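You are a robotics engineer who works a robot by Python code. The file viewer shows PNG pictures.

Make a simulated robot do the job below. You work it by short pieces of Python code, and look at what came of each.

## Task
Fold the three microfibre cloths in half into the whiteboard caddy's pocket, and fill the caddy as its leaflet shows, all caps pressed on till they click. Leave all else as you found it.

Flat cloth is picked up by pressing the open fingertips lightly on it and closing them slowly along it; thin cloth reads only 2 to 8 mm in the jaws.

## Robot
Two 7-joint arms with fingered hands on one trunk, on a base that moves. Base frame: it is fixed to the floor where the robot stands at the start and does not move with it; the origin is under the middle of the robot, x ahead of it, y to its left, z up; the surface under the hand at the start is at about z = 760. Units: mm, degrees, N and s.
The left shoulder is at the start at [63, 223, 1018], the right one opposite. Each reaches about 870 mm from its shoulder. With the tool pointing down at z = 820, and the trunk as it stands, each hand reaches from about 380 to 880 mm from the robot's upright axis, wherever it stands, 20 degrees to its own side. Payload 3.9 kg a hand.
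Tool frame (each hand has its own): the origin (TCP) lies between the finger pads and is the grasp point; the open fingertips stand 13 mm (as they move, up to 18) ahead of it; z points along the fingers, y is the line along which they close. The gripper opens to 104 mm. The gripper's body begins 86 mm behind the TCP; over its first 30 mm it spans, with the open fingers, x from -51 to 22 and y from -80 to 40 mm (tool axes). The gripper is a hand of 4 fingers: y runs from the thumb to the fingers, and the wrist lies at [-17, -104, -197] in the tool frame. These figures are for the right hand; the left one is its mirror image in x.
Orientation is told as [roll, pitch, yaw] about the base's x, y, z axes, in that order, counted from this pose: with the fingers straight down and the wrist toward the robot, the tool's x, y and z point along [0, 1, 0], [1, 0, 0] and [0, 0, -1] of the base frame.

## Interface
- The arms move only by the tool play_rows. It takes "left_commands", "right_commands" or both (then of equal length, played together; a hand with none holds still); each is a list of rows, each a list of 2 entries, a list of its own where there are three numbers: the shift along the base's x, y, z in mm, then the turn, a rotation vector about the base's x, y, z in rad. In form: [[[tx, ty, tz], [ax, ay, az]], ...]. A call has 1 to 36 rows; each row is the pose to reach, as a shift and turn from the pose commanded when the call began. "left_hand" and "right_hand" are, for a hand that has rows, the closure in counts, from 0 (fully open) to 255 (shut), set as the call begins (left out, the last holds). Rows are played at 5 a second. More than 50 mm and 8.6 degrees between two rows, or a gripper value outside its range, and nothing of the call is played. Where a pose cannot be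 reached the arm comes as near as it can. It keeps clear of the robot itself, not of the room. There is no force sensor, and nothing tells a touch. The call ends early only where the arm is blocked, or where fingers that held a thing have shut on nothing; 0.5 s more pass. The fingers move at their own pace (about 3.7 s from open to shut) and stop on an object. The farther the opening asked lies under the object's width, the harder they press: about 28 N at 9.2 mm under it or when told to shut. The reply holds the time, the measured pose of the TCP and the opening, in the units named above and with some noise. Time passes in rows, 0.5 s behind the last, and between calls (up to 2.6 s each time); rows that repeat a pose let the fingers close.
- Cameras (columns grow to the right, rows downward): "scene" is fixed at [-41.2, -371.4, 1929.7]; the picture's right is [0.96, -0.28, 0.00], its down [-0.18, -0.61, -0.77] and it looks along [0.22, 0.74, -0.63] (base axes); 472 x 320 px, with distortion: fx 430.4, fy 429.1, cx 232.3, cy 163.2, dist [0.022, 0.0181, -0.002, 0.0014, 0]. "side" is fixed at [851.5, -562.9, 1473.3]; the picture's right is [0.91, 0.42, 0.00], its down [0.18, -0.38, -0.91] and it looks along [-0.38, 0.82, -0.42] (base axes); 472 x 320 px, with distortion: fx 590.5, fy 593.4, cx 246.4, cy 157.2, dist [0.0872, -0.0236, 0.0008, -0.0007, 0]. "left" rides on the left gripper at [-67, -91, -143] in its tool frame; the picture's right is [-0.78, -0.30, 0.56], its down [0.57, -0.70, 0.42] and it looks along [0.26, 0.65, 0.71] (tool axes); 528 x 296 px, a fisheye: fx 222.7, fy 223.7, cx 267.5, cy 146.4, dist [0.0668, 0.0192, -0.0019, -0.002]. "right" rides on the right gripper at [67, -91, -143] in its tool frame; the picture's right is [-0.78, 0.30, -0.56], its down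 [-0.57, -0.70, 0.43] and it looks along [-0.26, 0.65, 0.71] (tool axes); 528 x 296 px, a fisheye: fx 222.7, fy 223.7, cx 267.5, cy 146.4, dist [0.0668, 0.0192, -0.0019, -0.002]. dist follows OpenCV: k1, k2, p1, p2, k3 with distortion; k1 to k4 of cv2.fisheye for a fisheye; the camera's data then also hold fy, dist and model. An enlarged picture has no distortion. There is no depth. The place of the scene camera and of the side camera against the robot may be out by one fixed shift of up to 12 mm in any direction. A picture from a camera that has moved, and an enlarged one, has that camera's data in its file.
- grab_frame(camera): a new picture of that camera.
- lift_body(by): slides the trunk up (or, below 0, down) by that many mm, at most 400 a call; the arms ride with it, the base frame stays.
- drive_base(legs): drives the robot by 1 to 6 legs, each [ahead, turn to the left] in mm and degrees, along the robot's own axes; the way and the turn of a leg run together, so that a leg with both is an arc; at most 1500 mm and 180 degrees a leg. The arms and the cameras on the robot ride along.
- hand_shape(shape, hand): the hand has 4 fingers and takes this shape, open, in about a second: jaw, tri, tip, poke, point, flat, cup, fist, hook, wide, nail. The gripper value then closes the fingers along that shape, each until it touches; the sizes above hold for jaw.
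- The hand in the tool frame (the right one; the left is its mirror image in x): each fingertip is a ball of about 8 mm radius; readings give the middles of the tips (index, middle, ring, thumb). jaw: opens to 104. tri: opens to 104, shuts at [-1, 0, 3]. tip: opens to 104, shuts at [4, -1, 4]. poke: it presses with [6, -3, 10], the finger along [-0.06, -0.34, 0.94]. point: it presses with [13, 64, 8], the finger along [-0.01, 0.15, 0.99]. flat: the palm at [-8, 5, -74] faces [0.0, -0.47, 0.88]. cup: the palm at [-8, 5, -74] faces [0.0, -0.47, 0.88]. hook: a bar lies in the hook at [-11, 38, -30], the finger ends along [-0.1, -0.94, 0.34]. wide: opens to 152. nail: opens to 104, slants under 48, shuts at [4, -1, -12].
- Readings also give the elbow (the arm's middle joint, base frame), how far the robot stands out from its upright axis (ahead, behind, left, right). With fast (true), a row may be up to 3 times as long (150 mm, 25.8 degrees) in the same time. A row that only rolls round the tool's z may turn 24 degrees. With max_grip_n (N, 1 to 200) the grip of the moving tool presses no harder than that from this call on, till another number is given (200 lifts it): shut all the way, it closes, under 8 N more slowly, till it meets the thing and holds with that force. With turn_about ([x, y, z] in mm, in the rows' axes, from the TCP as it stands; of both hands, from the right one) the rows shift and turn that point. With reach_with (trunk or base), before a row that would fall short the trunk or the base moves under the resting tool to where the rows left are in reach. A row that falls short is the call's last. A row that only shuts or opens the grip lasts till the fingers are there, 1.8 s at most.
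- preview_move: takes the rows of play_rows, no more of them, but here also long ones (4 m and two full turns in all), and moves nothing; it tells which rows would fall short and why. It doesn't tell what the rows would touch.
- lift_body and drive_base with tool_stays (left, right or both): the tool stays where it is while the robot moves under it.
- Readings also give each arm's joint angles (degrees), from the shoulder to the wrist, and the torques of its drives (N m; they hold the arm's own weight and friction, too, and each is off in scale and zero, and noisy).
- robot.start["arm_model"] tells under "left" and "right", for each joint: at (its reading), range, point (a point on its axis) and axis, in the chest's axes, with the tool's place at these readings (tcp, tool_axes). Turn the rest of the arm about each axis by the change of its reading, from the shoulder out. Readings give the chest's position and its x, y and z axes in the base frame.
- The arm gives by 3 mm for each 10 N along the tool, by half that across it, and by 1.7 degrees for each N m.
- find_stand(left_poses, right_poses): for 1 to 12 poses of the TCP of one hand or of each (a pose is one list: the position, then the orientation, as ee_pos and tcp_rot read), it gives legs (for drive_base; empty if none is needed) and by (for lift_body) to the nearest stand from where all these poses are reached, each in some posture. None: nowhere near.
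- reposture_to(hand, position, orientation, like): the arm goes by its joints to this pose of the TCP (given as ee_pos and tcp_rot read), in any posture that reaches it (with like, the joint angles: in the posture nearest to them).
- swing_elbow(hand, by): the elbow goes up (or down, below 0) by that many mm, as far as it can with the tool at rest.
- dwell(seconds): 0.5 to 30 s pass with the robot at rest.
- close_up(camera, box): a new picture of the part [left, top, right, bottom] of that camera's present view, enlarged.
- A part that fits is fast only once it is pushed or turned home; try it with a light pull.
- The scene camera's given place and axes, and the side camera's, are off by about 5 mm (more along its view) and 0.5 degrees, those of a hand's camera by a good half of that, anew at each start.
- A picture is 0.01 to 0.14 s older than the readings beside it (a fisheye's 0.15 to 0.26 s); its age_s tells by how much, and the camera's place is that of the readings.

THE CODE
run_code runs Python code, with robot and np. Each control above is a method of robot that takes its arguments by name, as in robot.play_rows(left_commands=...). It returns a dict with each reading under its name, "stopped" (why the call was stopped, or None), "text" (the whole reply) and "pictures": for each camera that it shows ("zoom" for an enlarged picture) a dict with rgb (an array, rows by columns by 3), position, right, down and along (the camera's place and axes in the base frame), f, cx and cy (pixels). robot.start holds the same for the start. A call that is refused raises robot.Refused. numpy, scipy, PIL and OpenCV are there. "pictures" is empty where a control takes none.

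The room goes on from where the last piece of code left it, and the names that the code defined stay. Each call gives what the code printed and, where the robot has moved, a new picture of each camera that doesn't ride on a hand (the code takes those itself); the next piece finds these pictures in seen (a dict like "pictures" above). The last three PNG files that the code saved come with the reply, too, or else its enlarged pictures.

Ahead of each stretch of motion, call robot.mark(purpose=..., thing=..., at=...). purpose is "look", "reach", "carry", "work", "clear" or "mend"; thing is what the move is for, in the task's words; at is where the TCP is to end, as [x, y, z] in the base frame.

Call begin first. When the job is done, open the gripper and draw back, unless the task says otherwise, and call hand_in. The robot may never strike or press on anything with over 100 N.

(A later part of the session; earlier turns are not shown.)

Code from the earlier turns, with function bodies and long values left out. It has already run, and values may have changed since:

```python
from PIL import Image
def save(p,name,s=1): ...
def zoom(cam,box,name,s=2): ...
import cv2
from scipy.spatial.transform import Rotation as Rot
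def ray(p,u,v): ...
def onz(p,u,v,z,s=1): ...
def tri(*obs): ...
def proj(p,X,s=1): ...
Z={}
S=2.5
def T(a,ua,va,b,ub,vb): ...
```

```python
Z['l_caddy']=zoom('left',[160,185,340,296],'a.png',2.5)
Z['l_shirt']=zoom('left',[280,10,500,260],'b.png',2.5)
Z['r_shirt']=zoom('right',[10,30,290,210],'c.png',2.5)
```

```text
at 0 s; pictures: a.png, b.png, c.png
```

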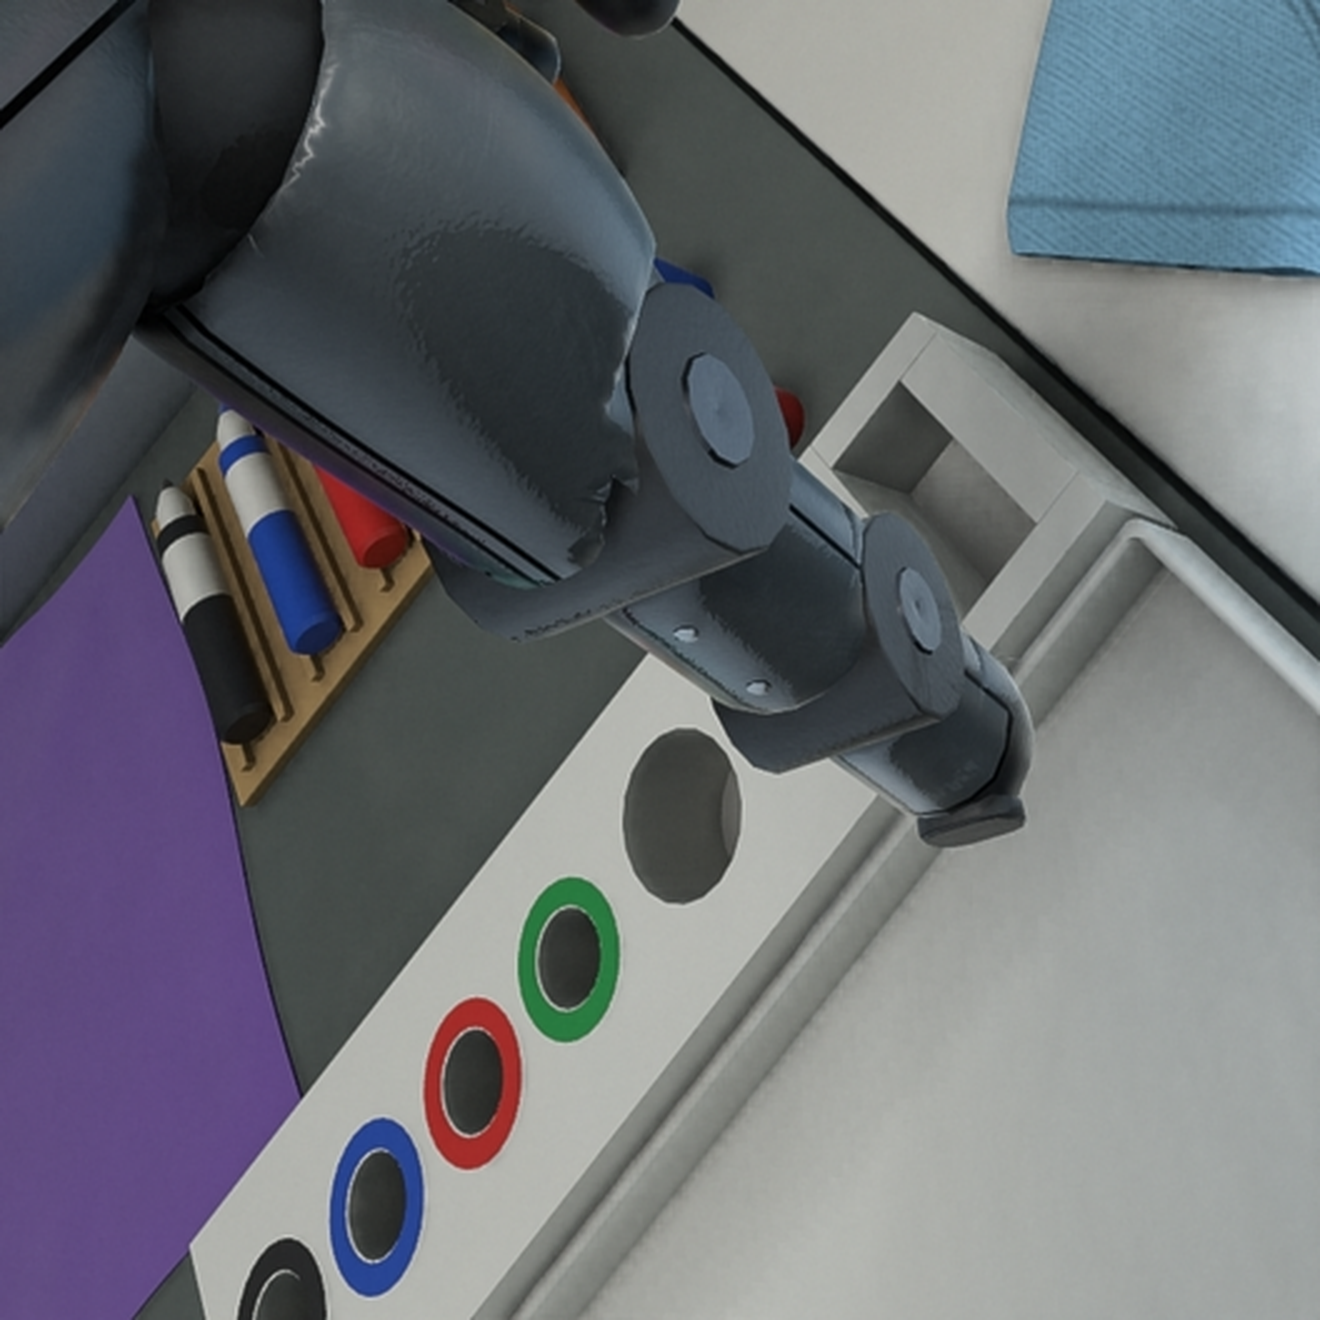

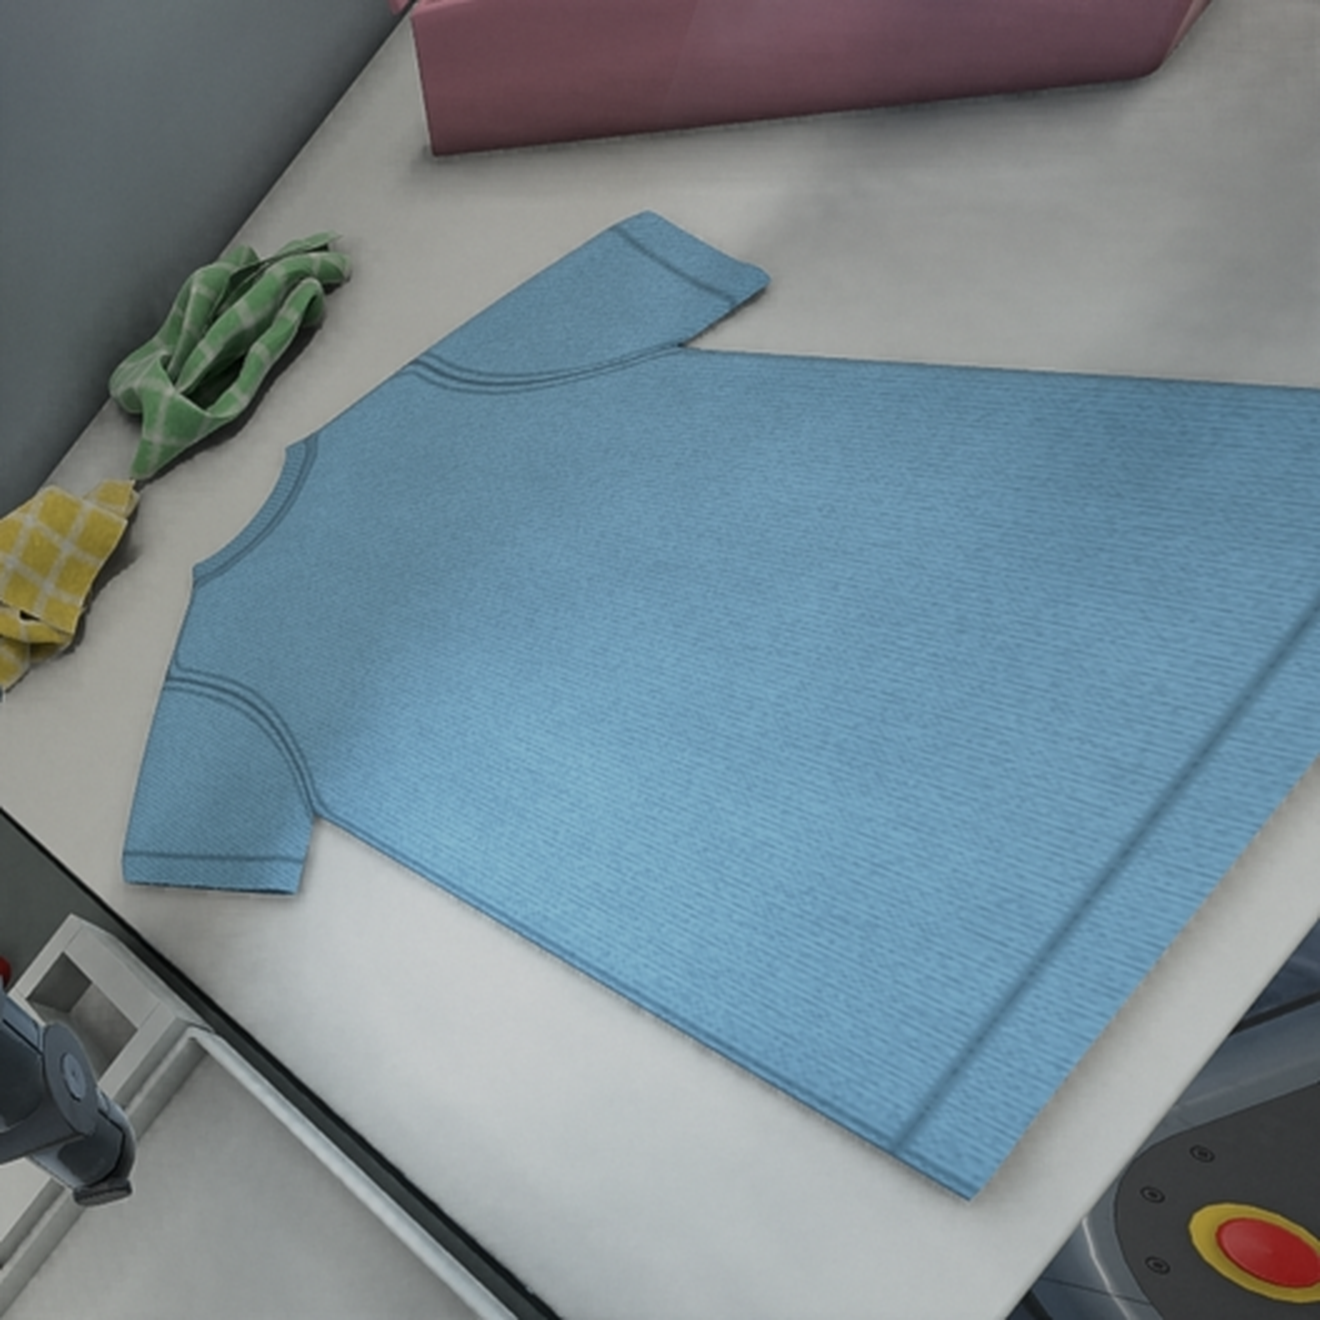

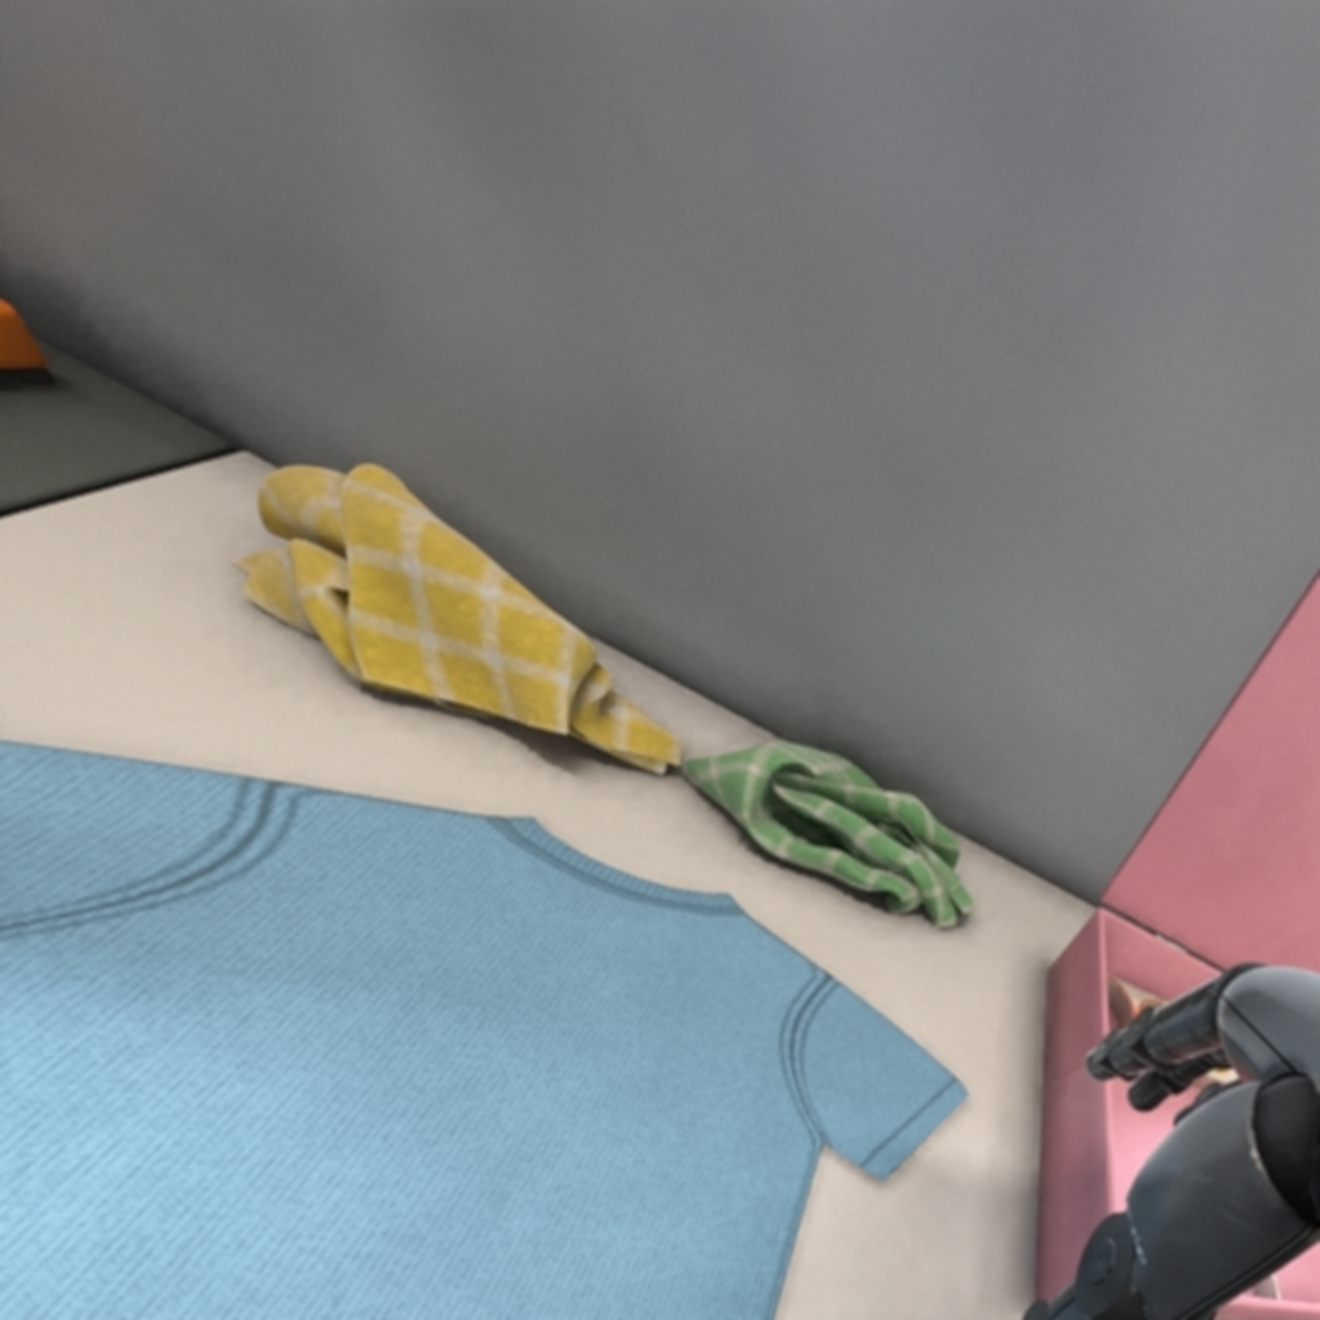

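```python
Z['sc_shirt']=zoom('scene',[250,215,420,320],'a.png',2.5)
Z['sd_shirt']=zoom('side',[150,205,370,320],'b.png',2.5)
Z['sc_disp']=zoom('scene',[0,110,200,320],'c.png',2.5)
```

```text
at 0 s; pictures: a.png, b.png, c.png
```

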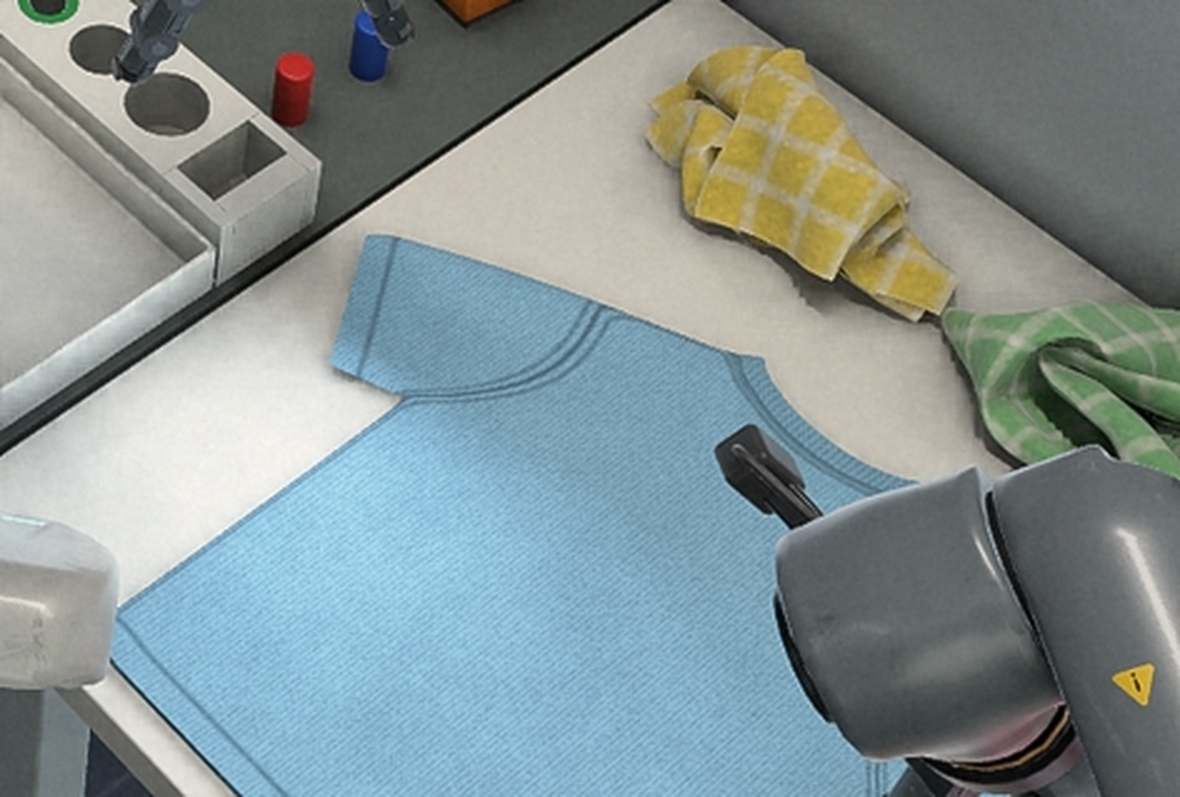

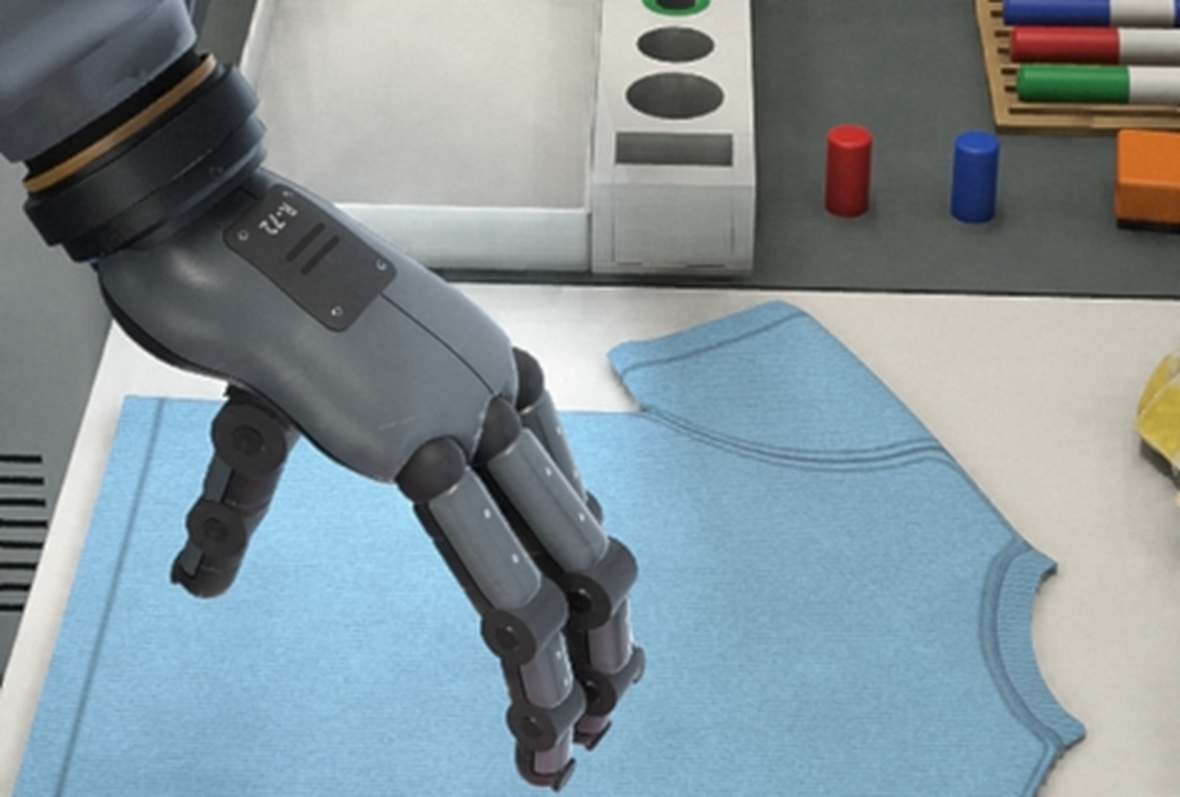

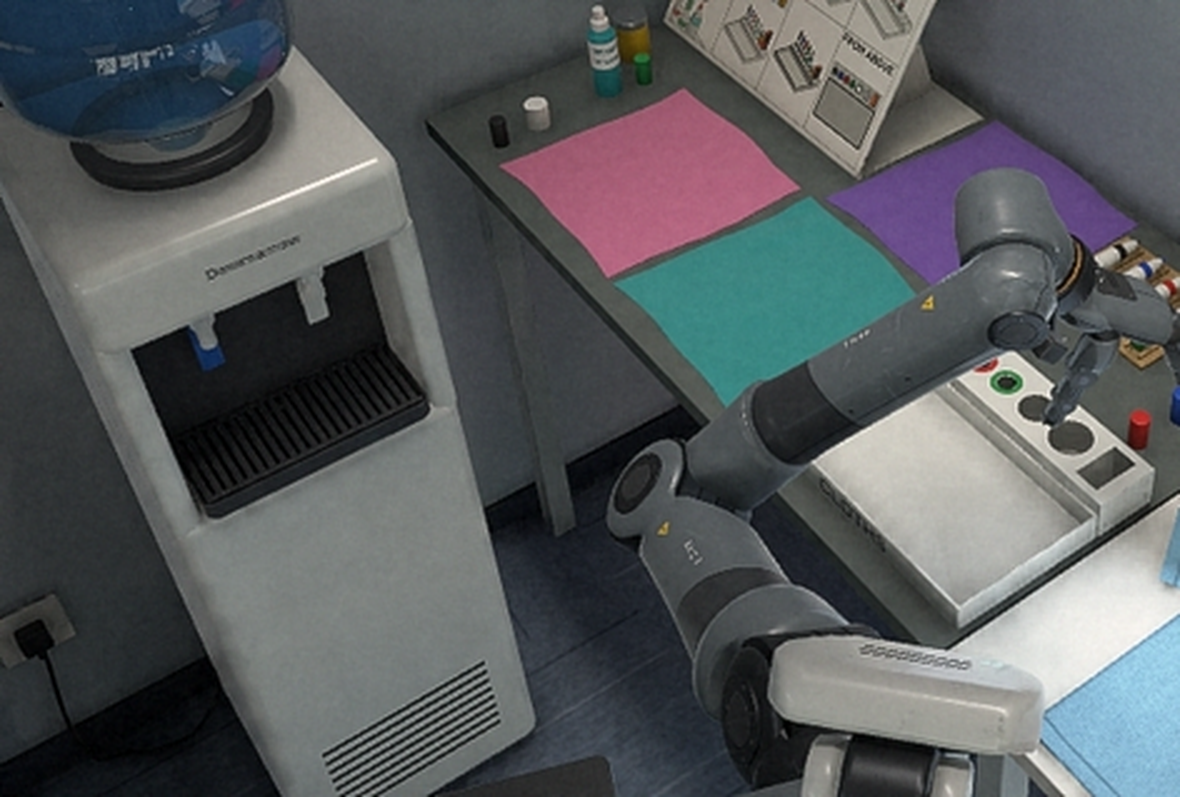

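```python
from scipy.optimize import least_squares
OBS={ # name: (zclass, [(pic,u,v)])
'pinkFL':('t',[('sc_far',362,713),('sd_far',54,616)]),
'pinkFR':('t',[('sc_far',1010,441),('sd_far',989,626)]),
'pinkNL':('t',[('sc_cl',233,450),('sd_cl',125,346)]),
'tealFL':('t',[('sc_cl',241,461),('sd_cl',122,353)]),
'purFL':('t',[('sc_cl',598,319),('sd_cl',593,377)]),
'purFR':('t',[('sc_cl',886,185),('sd_cl',1056,390)]),
'purNR':('t',[('sc_mark',400,99),('sd_mark',938,197),('l_caddy',132,495)]),
'bottle':(None,[('sc_far',708,165),('sd_far',723,144)]),
'jar':(None,[('sc_far',820,188),('sd_far',957,303)]),
'gcap':('cap',[('sc_far',863,335),('sd_far',883,456)]),
'rcap':('cap',[('sc_mark',402,635),('sd_mark',131,487)]),
'hG':('c',[('sc_caddy',668,174),('sd_caddy',776,300),('l_caddy',569,959)]),
'hR':('c',[('sd_caddy',777,242),('l_caddy',473,1083)]),
'hB':('c',[('sd_caddy',777,185),('l_caddy',377,1207)]),
'hBot':('c',[('sd_caddy',775,373),('l_caddy',682,816)]),
'hJar':('c',[('sc_caddy',810,297),('sd_caddy',774,457)]),
's1':('c',[('sc_caddy',820,373),('sd_caddy',677,517)]),
's2':('c',[('sc_caddy',908,316),('sd_caddy',870,520),('l_caddy',832,467)]),
's3':('c',[('sc_caddy',954,355),('sd_caddy',870,574),('l_caddy',901,379)]),
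's4':('c',[('sc_caddy',867,412),('sd_caddy',675,571),('l_caddy',1037,522)]),
'cFR':('c',[('sd_caddy',892,103),('l_caddy',189,1245)]),
'cNR':('c',[('sd_caddy',908,605),('l_caddy',917,312),('sc_caddy',994,366)]),
'tK':('m',[('sc_mark',405,145),('sd_mark',852,202)]),
'tB':('m',[('sc_mark',474,193),('sd_mark',875,267)]),
'tR':('m',[('sc_mark',543,242),('sd_mark',897,332)]),
'tG':('m',[('sc_mark',617,296),('sd_mark',922,403)]),
'rk1':('r',[('sc_mark',656,345),('sd_mark',938,480)]),
'rk2':('r',[('sc_mark',407,497),('sd_mark',401,471)]),
'neck1':(None,[('sc_shirt',764,358),('sd_shirt',1057,567),('l_shirt',192,569),('r_shirt',534,817)]),
'neck2':(None,[('sd_shirt',1085,735),('l_shirt',286,449),('r_shirt',729,893)]),
'arm1':(None,[('sc_shirt',403,398),('sd_shirt',643,411),('l_shirt',315,817)]),
'hem':(None,[('sd_shirt',126,395),('l_shirt',972,1201)]),
'slv2':(None,[('l_shirt',648,210),('r_shirt',968,1096)]),
'arm2':(None,[('l_shirt',680,346),('r_shirt',822,1143)]),
'wt':(None,[('sc_mark',1011,513),('r_shirt',246,451)]),
}
def camof(n): return {'sc':'scene','sd':'side','l':'left','r':'right'}[n.split('_')[0]]
def corr(p,c):
    q=dict(p); R=Rot.from_rotvec(np.radians(c[3:6])).as_matrix()
    q['position']=np.array(p['position'])+c[:3]
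    # orthonormalise
    M=np.stack([p['right'],p['down'],p['along']],1); U,_,Vt=np.linalg.svd(M); M=R@(U@Vt)
    q['right'],q['down'],q['along']=M[:,0],M[:,1],M[:,2]
    return q
def bundle(OBS,extra=None):
    names=list(OBS); cams=['scene','side','left','right']; zc=sorted({v[0] for v in OBS.values() if v[0]})
    X0=np.array([tri(*[(Z[a],u,v,S) for a,u,v in OBS[n][1]])[0] for n in names])
    z0=[np.mean([X0[i,2] for i,n in enumerate(names) if OBS[n][0]==k]) for k in zc]
    def unpack(x): return {c:x[6*i:6*i+6] for i,c in enumerate(cams)},x[24:27],x[27:27+len(zc)],x[27+len(zc):].reshape(-1,3)
    def res(x,verbose=False):
        C,sh,zz,X=unpack(x); r=[]
        P={k:corr(p,C[camof(k)]) for k,p in Z.items() if k.split('_')[0] in('sc','sd','l','r')}
        for i,n in enumerate(names):
            for a,u,v in OBS[n][1]:
                e=proj(P[a],X[i],S)[0]-[u,v]; r+=list(e/2.0)
                if verbose and np.abs(e).max()>3: print(n,a,e)
            if OBS[n][0]: r.append((X[i,2]-zz[zc.index(OBS[n][0])])/0.5)
        for c in('scene','side'): r+=list((C[c][:3]-sh)/5)+list(C[c][3:]/0.4)
        for c in('left','right'): r+=list(C[c][:3]/3)+list(C[c][3:]/0.4)
        r+=list(sh/6)
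        if extra: r+=list(extra(P,C))
        return np.array(r)
    s=least_squares(res,np.r_[np.zeros(27),z0,X0.ravel()])
    res(s.x,True); C,sh,zz,X=unpack(s.x)
    print('cost',s.cost,{k:list(np.round(v,2)) for k,v in C.items()},sh,dict(zip(zc,zz.round(1))))
    return C,dict(zip(names,X))
CAL,PT=bundle(OBS)
for k,v in PT.items(): print(k,v)
```

```text
cost 11.747934572327871 {'scene': [np.float64(-4.6), np.float64(-3.56), np.float64(2.4), np.float64(0.01), np.float64(-0.1), np.float64(-0.07)], 'side': [np.float64(-4.82), np.float64(-0.5), np.float64(1.27), np.float64(-0.41), np.float64(0.08), np.float64(0.27)], 'left': [np.float64(-0.71), np.float64(-1.76), np.float64(-1.01), np.float64(0.04), np.float64(-0.06), np.float64(-0.54)], 'right': [np.float64(1.59), np.float64(2.13), np.float64(0.67), np.float64(0.16), np.float64(-0.13), np.float64(0.22)]} [-3.5 -1.5  1.4] {'c': np.float64(802.3), 'cap': np.float64(792.7), 'm': np.float64(772.3), 'r': np.float64(762.1), 't': np.float64(759.0)}
pinkFL [ -83.3 1205.3  759. ]
pinkFR [ 152.5 1300.3  759.2]
pinkNL [ 10.7 974.2 758.9]
tealFL [ 14.3 963.2 758.9]
purFL [ 267.7 1039.2  758.9]
purFR [ 504.1 1128.5  758.8]
purNR [594.4 894.6 759. ]
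bottle [  62.9 1323.2  877. ]
jar [ 105.6 1392.   817.8]
gcap [ 108.6 1330.8  792.7]
rcap [466.8 594.2 792.8]
hG [355.9 665.  802.3]
hR [342.  699.7 802.2]
hB [328.  734.2 802.3]
hBot [371.8 624.9 802.1]
hJar [390.2 579.5 802.3]
s1 [379.5 539.1 802.2]
s2 [426.  557.9 802.4]
s3 [436.2 532.  802.4]
s4 [390.1 513.5 802.2]
cFR [338.  801.8 802.3]
cNR [450.  521.7 802.1]
tK [578.8 854.6 772.3]
tB [593.  820.1 772.3]
tR [606.6 786.2 772.3]
tG [621.  750.6 772.4]
rk1 [630.  731.8 762.1]
rk2 [508.1 682.1 762.2]
neck1 [624.4 380.4 758.2]
neck2 [658.7 294.9 757.5]
arm1 [447.9 408.  759.2]
hem [258.2 329.1 762.2]
slv2 [633.5  97.5 759.5]
arm2 [550.2 153.1 759.2]
wt [718.1 619.4 756.2]
at 0 s; pictures: none, as the robot has not moved
```

```python
TH=np.radians(22.0); RT=Rot.from_euler('z',TH).as_matrix()
def toT(X): return np.array(X,float)@RT
def toB(X): return RT@np.array(X,float)
ZC={k:corr(p,CAL[camof(k)]) for k,p in Z.items()}
def oz(n,u,v,z): return toT(onz(ZC[n],u,v,z,S))
for k,v in PT.items(): print(k,toT(v))
print('table corner FL',oz('sc_far',104,549,757),'edge',oz('sc_caddy',160,415,757),oz('sc_caddy',470,745,757),'back',oz('sc_mark',1000,508,757),'leftwall',oz('sc_far',935,217,757))
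print('pink NR',oz('sc_cl',558,298,759),'teal FR',oz('sc_cl',573,313,759),'teal NL',oz('sd_caddy',92,189,759),'teal NR',oz('sd_caddy',902,219,759),'pur NL',oz('sd_caddy',951,238,759))
print('pocket',toT(tri((ZC['sc_caddy'],868,468,S),(ZC['sd_caddy'],634,650,S))[0]))
for z in(785,790): print(z,oz('sc_caddy',561,672,z),oz('sd_caddy',127,139,z),oz('sd_caddy',660,148,z),oz('sd_caddy',634,650,z))
print('caddy block',oz('sd_caddy',666,100,802.3),oz('sd_caddy',636,600,802.3),'hK',oz('sd_caddy',777,131,802.3))
print('blackcap',oz('sc_far',356,552,792.7),'whitecap',oz('sc_far',490,495,790),'bluecap',oz('sd_mark',366,499,792.7))
print('dispenser bottom corner',oz('sc_disp',537,728,0), 'top', [oz('sc_disp',392,155,z) for z in (1000,1050,1100)],[oz('sc_disp',75,295,z) for z in (1000,1050,1100)])
print('leg',oz('sc_disp',560,537,0),'wall base',oz('sc_disp',500,530,0), 'robot base corner',[oz('sc_disp',610,758,z) for z in (200,300)])
print('leaflet',oz('sc_cl',654,282,757),oz('sc_far',938,208,757), toT(tri((ZC['sc_all'],614,231,S),(corr(robot.start['pictures']['side'],CAL['side']),366,44,1))[0]))
print('eraser',[toT(tri((ZC['sc_mark'],a,b,S),(ZC['sd_mark'],c,d,S))[0]) for a,b,c,d in[(803,354,1075,513),(889,430,1083,609),(667,534,623,573),(583,456,628,478)]])
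print('marker tails',[oz('sd_mark',u,v,772.3) for u,v in[(402,192),(414,255),(426,321),(440,393)]])
print('white table edge',oz('sd_shirt',115,290,757),oz('sd_shirt',0,690,757))
```

```text
pinkFL [ 374.3 1148.7  759. ]
pinkFR [ 628.5 1148.5  759.2]
pinkNL [374.9 899.3 758.9]
tealFL [374.1 887.6 758.9]
purFL [637.5 863.3 758.9]
purFR [890.1 857.5 758.8]
purNR [886.2 606.8 759. ]
bottle [ 554.  1203.2  877. ]
jar [ 619.4 1251.1  817.8]
gcap [ 599.2 1193.2  792.7]
rcap [655.4 376.1 792.8]
hG [579.1 483.3 802.3]
hR [579.2 520.7 802.2]
hB [579.1 557.9 802.3]
hBot [578.8 440.1 802.1]
hJar [578.9 391.2 802.3]
s1 [553.8 357.6 802.2]
s2 [604.  357.7 802.4]
s3 [603.7 329.8 802.4]
s4 [554.1 330.  802.2]
cFR [613.8 616.8 802.3]
cNR [612.7 315.1 802.1]
tK [856.7 575.5 772.3]
tB [857.1 538.2 772.3]
tR [857.  501.7 772.3]
tG [856.9 463.3 772.4]
rk1 [858.3 442.5 762.1]
rk2 [726.6 442.1 762.2]
neck1 [721.5 118.8 758.2]
neck2 [721.2  26.6 757.5]
arm1 [568.1 210.5 759.2]
hem [362.7 208.4 762.2]
slv2 [ 623.9 -147.   759.5]
arm2 [567.5 -64.1 759.2]
wt [897.8 305.3 756.2]
table corner FL [ 348.3 1290.9  757. ] edge [347.3 541.4 757. ] [346.6 329.5 757. ] back [896. 309. 757.] leftwall [ 686.4 1292.8  757. ]
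pink NR [628.5 898.2 759. ] teal FR [627.1 878.6 759. ] teal NL [365.1 636.4 759. ] teal NR [618.  625.4 759. ] pur NL [632.8 612.7 759. ]
pocket [544.2 317.3 786.2]
785 [382.5 318.2 785. ] [379.2 618.5 785. ] [543.2 618.7 785. ] [544. 319. 785.]
790 [380.  315.4 790. ] [380.6 607.9 790. ] [543.4 608.1 790. ] [544.2 310.6 790. ]
caddy block [545.  616.4 802.3] [544.5 314.6 802.3] hK [578.8 595.5 802.3]
blackcap [ 398.  1187.5  792.7] whitecap [ 450.7 1192.5  790. ] bluecap [710.4 372.8 792.7]
dispenser bottom corner [201.3 963.4   0. ] top [array([ 189.2,  923.2, 1000. ]), array([ 169.2,  855.9, 1050. ]), array([ 149.3,  788.7, 1100. ])] [array([-103.7,  907.2, 1000. ]), array([-108. ,  840.8, 1050. ]), array([-112.2,  774.4, 1100. ])]
leg [ 384.5 1232.3    0. ] wall base [ 320.3 1300.1    0. ] robot base corner [array([209.9, 739.7, 200. ]), array([187.2, 677.9, 300. ])]
leaflet [692.1 873.7 757. ] [ 690.6 1297.4  757. ] [ 832.2  862.  1032.5]
eraser [array([880.3, 393.3, 780.9]), array([873.2, 346.3, 782. ]), array([769.9, 358.9, 782.6]), array([776.4, 405.3, 781.8])]
marker tails [array([737.5, 577.1, 772.3]), array([737.5, 540. , 772.3]), array([737.3, 502.8, 772.3]), array([737.3, 464. , 772.3])]
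white table edge [344.2 293.6 757. ] [346.9  33.8 757. ]
at 0 s; pictures: none, as the robot has not moved
```

```python
Z['sc_base']=zoom('scene',[100,220,290,320],'a.png',2.5)
Z['sd_base']=zoom('side',[0,60,250,320],'b.png',2.5)
Z['l_base']=zoom('left',[400,150,528,296],'c.png',2)
```

```text
at 0 s; pictures: a.png, b.png, c.png
```

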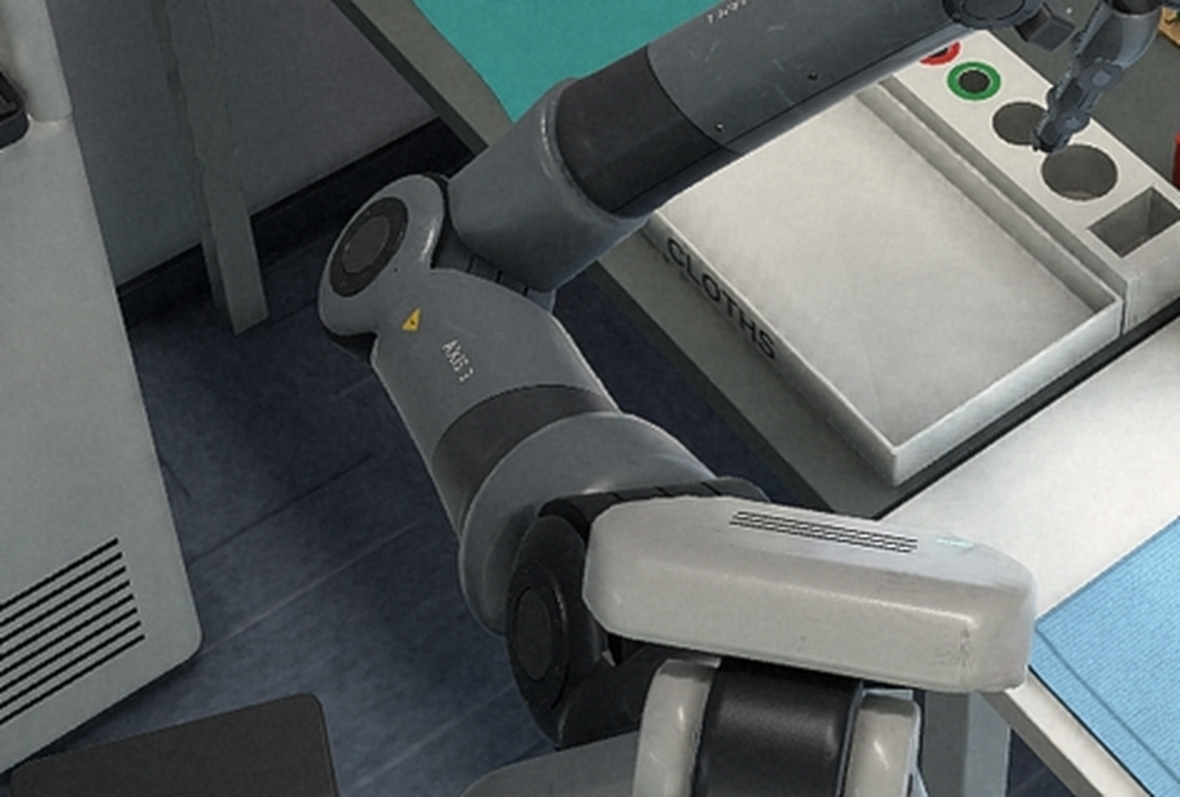

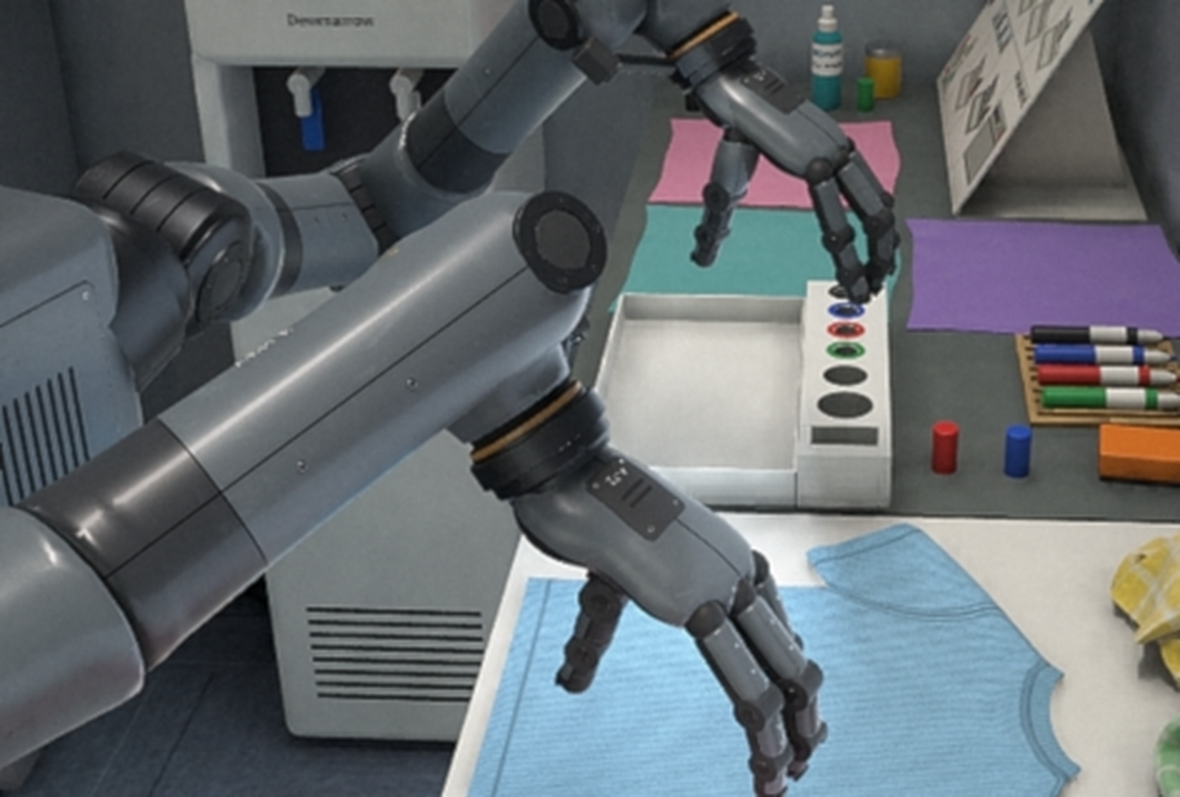

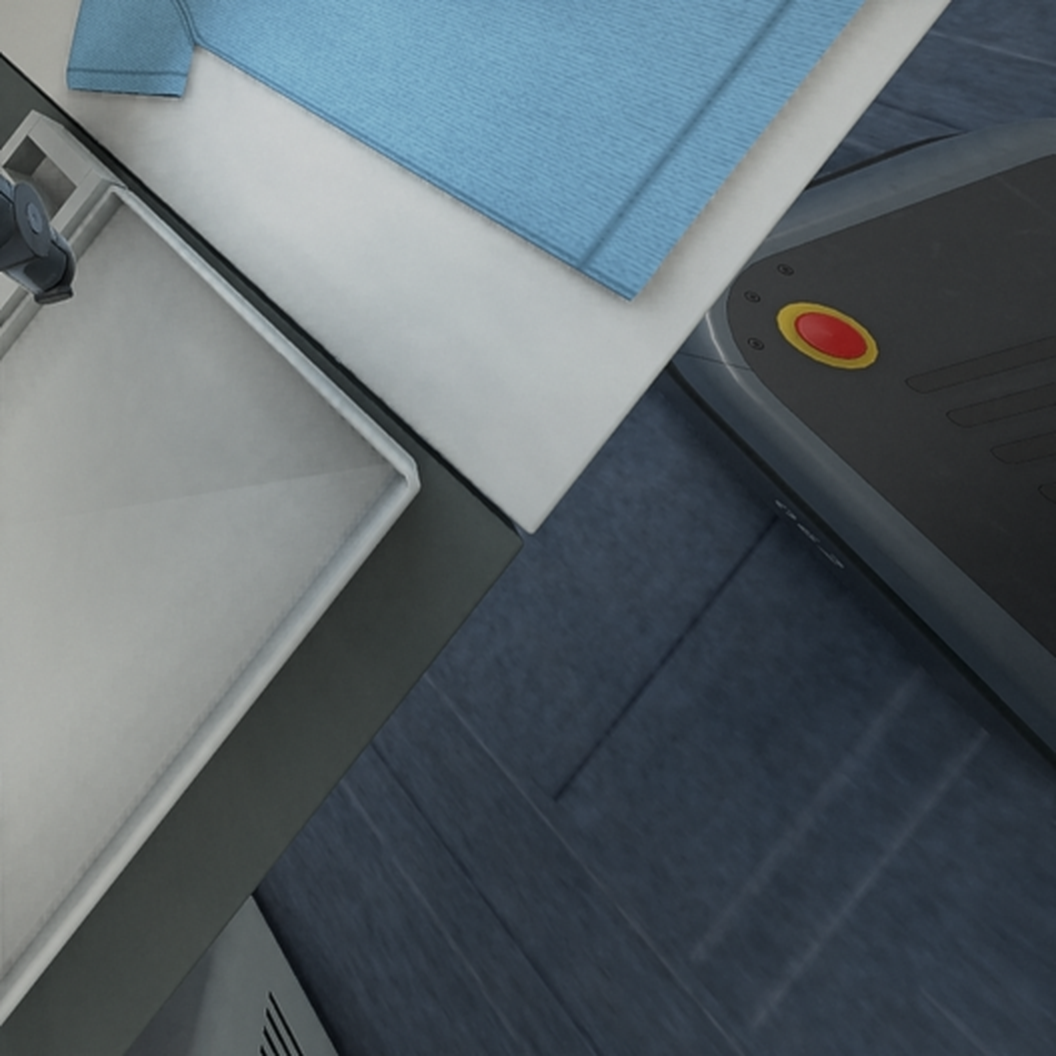

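```python
ZC={k:corr(p,CAL[camof(k)]) for k,p in Z.items()}
for z in (0,300,1000,1300,1500): print(z,[onz(ZC['sc_base'],u,v,z,S) for u,v in[(15,765),(312,693),(337,797)]])
for z in (60,120,200): print('bumper',z,[onz(ZC['l_base'],u,v,z,2) for u,v in[(668,368),(850,555),(1055,765),(808,188),(955,135)]])
for z in (200,250,300): print('top',z,[onz(ZC['l_base'],u,v,z,2) for u,v in[(728,310),(850,490),(1055,655),(850,225),(1055,155),(828,335)]])
print('disp',toT(onz(ZC['l_base'],255,893,0,2)),oz('sd_base',290,738,0),oz('sc_base',202,655,0),oz('sc_base',0,770,0))
print('table corner',toT(onz(ZC['l_base'],524,538,757,2)))
print('disp top',toT(tri((ZC['sc_disp'],305,268,S),(ZC['sd_base'],405,75,S))[0]),tri((ZC['sc_disp'],253,257,S),(ZC['sd_base'],331,20,S)))
for z in (0,): print('white leg',[oz('sc_base',u,797,z) for z in(500,600,700) for u in(925,1005)])
```

```text
0 [array([-328.3,  904.3,    0. ]), array([-94.7, 901.8,   0. ]), array([-88.8, 805.5,   0. ])]
300 [array([-284.4,  705.7,  300. ]), array([-87.1, 703.6, 300. ]), array([-82.1, 622.2, 300. ])]
1000 [array([-182.1,  242.2, 1000. ]), array([ -69.4,  241. , 1000. ]), array([ -66.6,  194.5, 1000. ])]
1300 [array([-138.2,   43.6, 1300. ]), array([ -61.8,   42.7, 1300. ]), array([ -59.9,   11.2, 1300. ])]
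1500 [array([-109. ,  -88.9, 1500. ]), array([ -56.7,  -89.4, 1500. ]), array([ -55.4, -111. , 1500. ])]
bumper 60 [array([126.1, 195.5,  60. ]), array([-25.4, 197.1,  60. ]), array([-144.4,  198. ,   60. ]), array([225.6, -51. ,  60. ]), array([ 223.1, -180.7,   60. ])]
bumper 120 [array([135.7, 207.6, 120. ]), array([ -7.1, 209.1, 120. ]), array([-119.3,  210. ,  120. ]), array([229.5, -24.7, 120. ]), array([ 227.1, -146.9,  120. ])]
bumper 200 [array([148.5, 223.7, 200. ]), array([ 17.3, 225.1, 200. ]), array([-85.7, 225.9, 200. ]), array([234.6,  10.4, 200. ]), array([ 232.4, -101.9,  200. ])]
top 200 [array([172.9, 145.6, 200. ]), array([ 49.4, 188.4, 200. ]), array([-43.5, 173.1, 200. ]), array([199.9,  15.8, 200. ]), array([ 197.5, -128.7,  200. ]), array([137.2, 104.3, 200. ])]
top 250 [array([179.5, 160.1, 250. ]), array([ 62.8, 200.4, 250. ]), array([-24.9, 186. , 250. ]), array([205. ,  37.5, 250. ]), array([202.8, -99. , 250. ]), array([145.8, 121. , 250. ])]
top 300 [array([186.1, 174.5, 300. ]), array([ 76.3, 212.5, 300. ]), array([ -6.2, 198.9, 300. ]), array([210.1,  59.1, 300. ]), array([208. , -69.4, 300. ]), array([154.4, 137.7, 300. ])]
disp [179.6 955.9   0. ] [-105.1  963.4    0. ] [197.1 957.8   0. ] [ 23.3 964.8   0. ]
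table corner [347.9 309.  757. ]
disp top [ 103.4 1003.6  854.6] (array([-310.2,  896.8,  933.4]), [0.7, 0.7])
white leg [array([382. , 281.4, 500. ]), array([418.3, 252.6, 500. ]), array([342.6, 238.7, 600. ]), array([376.4, 211.9, 600. ]), array([303.1, 195.9, 700. ]), array([334.4, 171.2, 700. ])]
at 0 s; pictures: none, as the robot has not moved
```

```python
AM=robot.start['arm_model']
def rv(v): return Rot.from_rotvec(v).as_matrix()
def rod(a,t):
    K=np.array([[0,-a[2],a[1]],[a[2],0,-a[0]],[-a[1],a[0],0]]); return np.eye(3)+np.sin(t)*K+(1-np.cos(t))*K@K
AX={h:np.array(AM[h]['axis'])/np.linalg.norm(AM[h]['axis'],axis=1)[:,None] for h in AM}
PP={h:np.array(AM[h]['point']) for h in AM}
def fk(h,q):
    m=AM[h]; R=np.eye(3); t=np.zeros(3); pts=[];axs=[]
    for i in range(7):
        pts.append(R@PP[h][i]+t); axs.append(R@AX[h][i])
        Ri=rod(AX[h][i],np.radians(q[i]-m['at'][i])); ti=PP[h][i]-Ri@PP[h][i]
        t=R@ti+t; R=R@Ri
    return R@np.array(m['tcp'])+t, R@np.array(m['tool_axes']).T, np.array(pts), np.array(axs)
R0=np.array([[0,1,0],[1,0,0],[0,0,-1.]]).T
def rpy2R(r): return Rot.from_euler('xyz',r,degrees=True).as_matrix()@R0
def R2rpy(R): return Rot.from_matrix(R@R0.T).as_euler('xyz',degrees=True)
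print(fk('left',AM['left']['at'])[1].round(3),rpy2R(robot.start['left_tcp_rot']).round(3))
r=robot.preview_move(left_commands=[[[50,-100,0],[0,0,0.38]]],right_commands=[[[-50,-150,0],[0,0,0.38]]]); print(r)
def poseB(pT,RTl): return list(toB(pT))+list(R2rpy(RT@RTl))
def Rz(d): return rod([0,0,1],np.radians(d))
def Ry(d): return rod([0,1,0],np.radians(d))
def Rx(d): return rod([1,0,0],np.radians(d))
r=robot.find_stand(left_poses=[poseB([501,1119,770],R0),poseB([762,830,770],R0),poseB([420,563,790],R0)],right_poses=[poseB([501,929,770],R0),poseB([762,640,770],R0),poseB([420,373,790],R0)]); print(r)
```

```text
[[-0.  1. -0.]
 [ 1.  0. -0.]
 [-0. -0. -1.]] [[-0.  1. -0.]
 [ 1.  0. -0.]
 [-0. -0. -1.]]
{'stopped': None, 'text': 'every row is in reach\nleft fingertips at the last pose, as now bent (base frame): [[492.0, 386.0, 956.0], [484.0, 407.0, 955.0], [475.0, 430.0, 959.0], [378.0, 352.0, 958.0]]\nright fingertips at the last pose, as now bent (base frame): [[515.0, -60.0, 923.0], [524.0, -81.0, 922.0], [532.0, -103.0, 926.0], [408.0, -115.0, 925.0]]', 'every row is in reach': '', 'left fingertips at the last pose, as now bent (base frame)': [[492.0, 386.0, 956.0], [484.0, 407.0, 955.0], [475.0, 430.0, 959.0], [378.0, 352.0, 958.0]], 'right fingertips at the last pose, as now bent (base frame)': [[515.0, -60.0, 923.0], [524.0, -81.0, 922.0], [532.0, -103.0, 926.0], [408.0, -115.0, 925.0]], 'pictures': {}}
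{'stopped': None, 'text': 'legs: [[0.0, -77.5], [-691.5, 0.0], [0.0, 92.5]]\nby: -200.0', 'legs': [[0.0, -77.5], [-691.5, 0.0], [0.0, 92.5]], 'by': -200.0, 'pictures': {}}
at 0 s; pictures: scene, side
```

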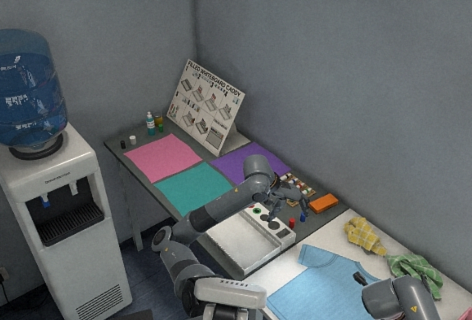

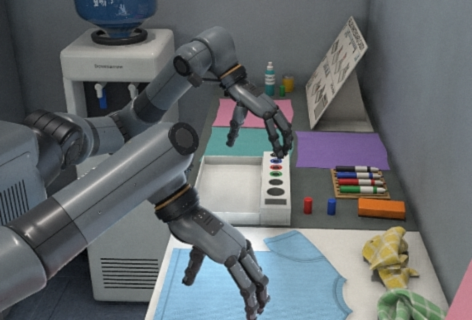

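```python
def draw(p,pts,name,s=2.5,lines=(),col=(255,0,0)):
    im=np.array(Image.fromarray(p['rgb']).resize((int(p['rgb'].shape[1]*s),int(p['rgb'].shape[0]*s)),Image.LANCZOS))
    for X in pts:
        u,v=proj(p,X,s)[0]; cv2.drawMarker(im,(int(round(u)),int(round(v))),col,cv2.MARKER_CROSS,12,1)
    for L in lines:
        uv=proj(p,np.array(L),s); cv2.polylines(im,[np.round(uv*8).astype(np.int32)],False,(0,255,255),1,cv2.LINE_AA,3)
    Image.fromarray(im).save(name)
st=robot.start; ch=np.array(st['chest position']); pts=[];lines=[]
for h in('left','right'):
    p,R,P,A=fk(h,st[h+'_joint angles']); P=P+ch; pts+=list(P); lines.append(list(P)+[p+ch])
    R=rpy2R(st[h+'_tcp_rot']); e=np.array(st[h+'_ee_pos'])
    pts+=[e+R@np.array(t) for t in st[h+'_fingertips']]+[e+R@np.array([67 if h=='right' else -67,-91,-143])]
Z['sd_all']=zoom('side',[0,0,472,320],'a.png'); ZC['sd_all']=corr(Z['sd_all'],CAL['side'])
lines.append([ch+np.array(a) for a in[(120,-120,100),(120,120,100),(120,120,-200),(120,-120,-200),(120,-120,100)]])
draw(ZC['sd_all'],pts,'a.png',2.5,lines); draw(ZC['sc_all'],pts,'b.png',2.5,lines)
Z['sd_lw']=zoom('side',[165,20,305,115],'c.png'); ZC['sd_lw']=corr(Z['sd_lw'],CAL['side']);draw(ZC['sd_lw'],pts,'c.png',2.5,lines)
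```

```text
at 0 s; pictures: a.png, b.png, c.png
```

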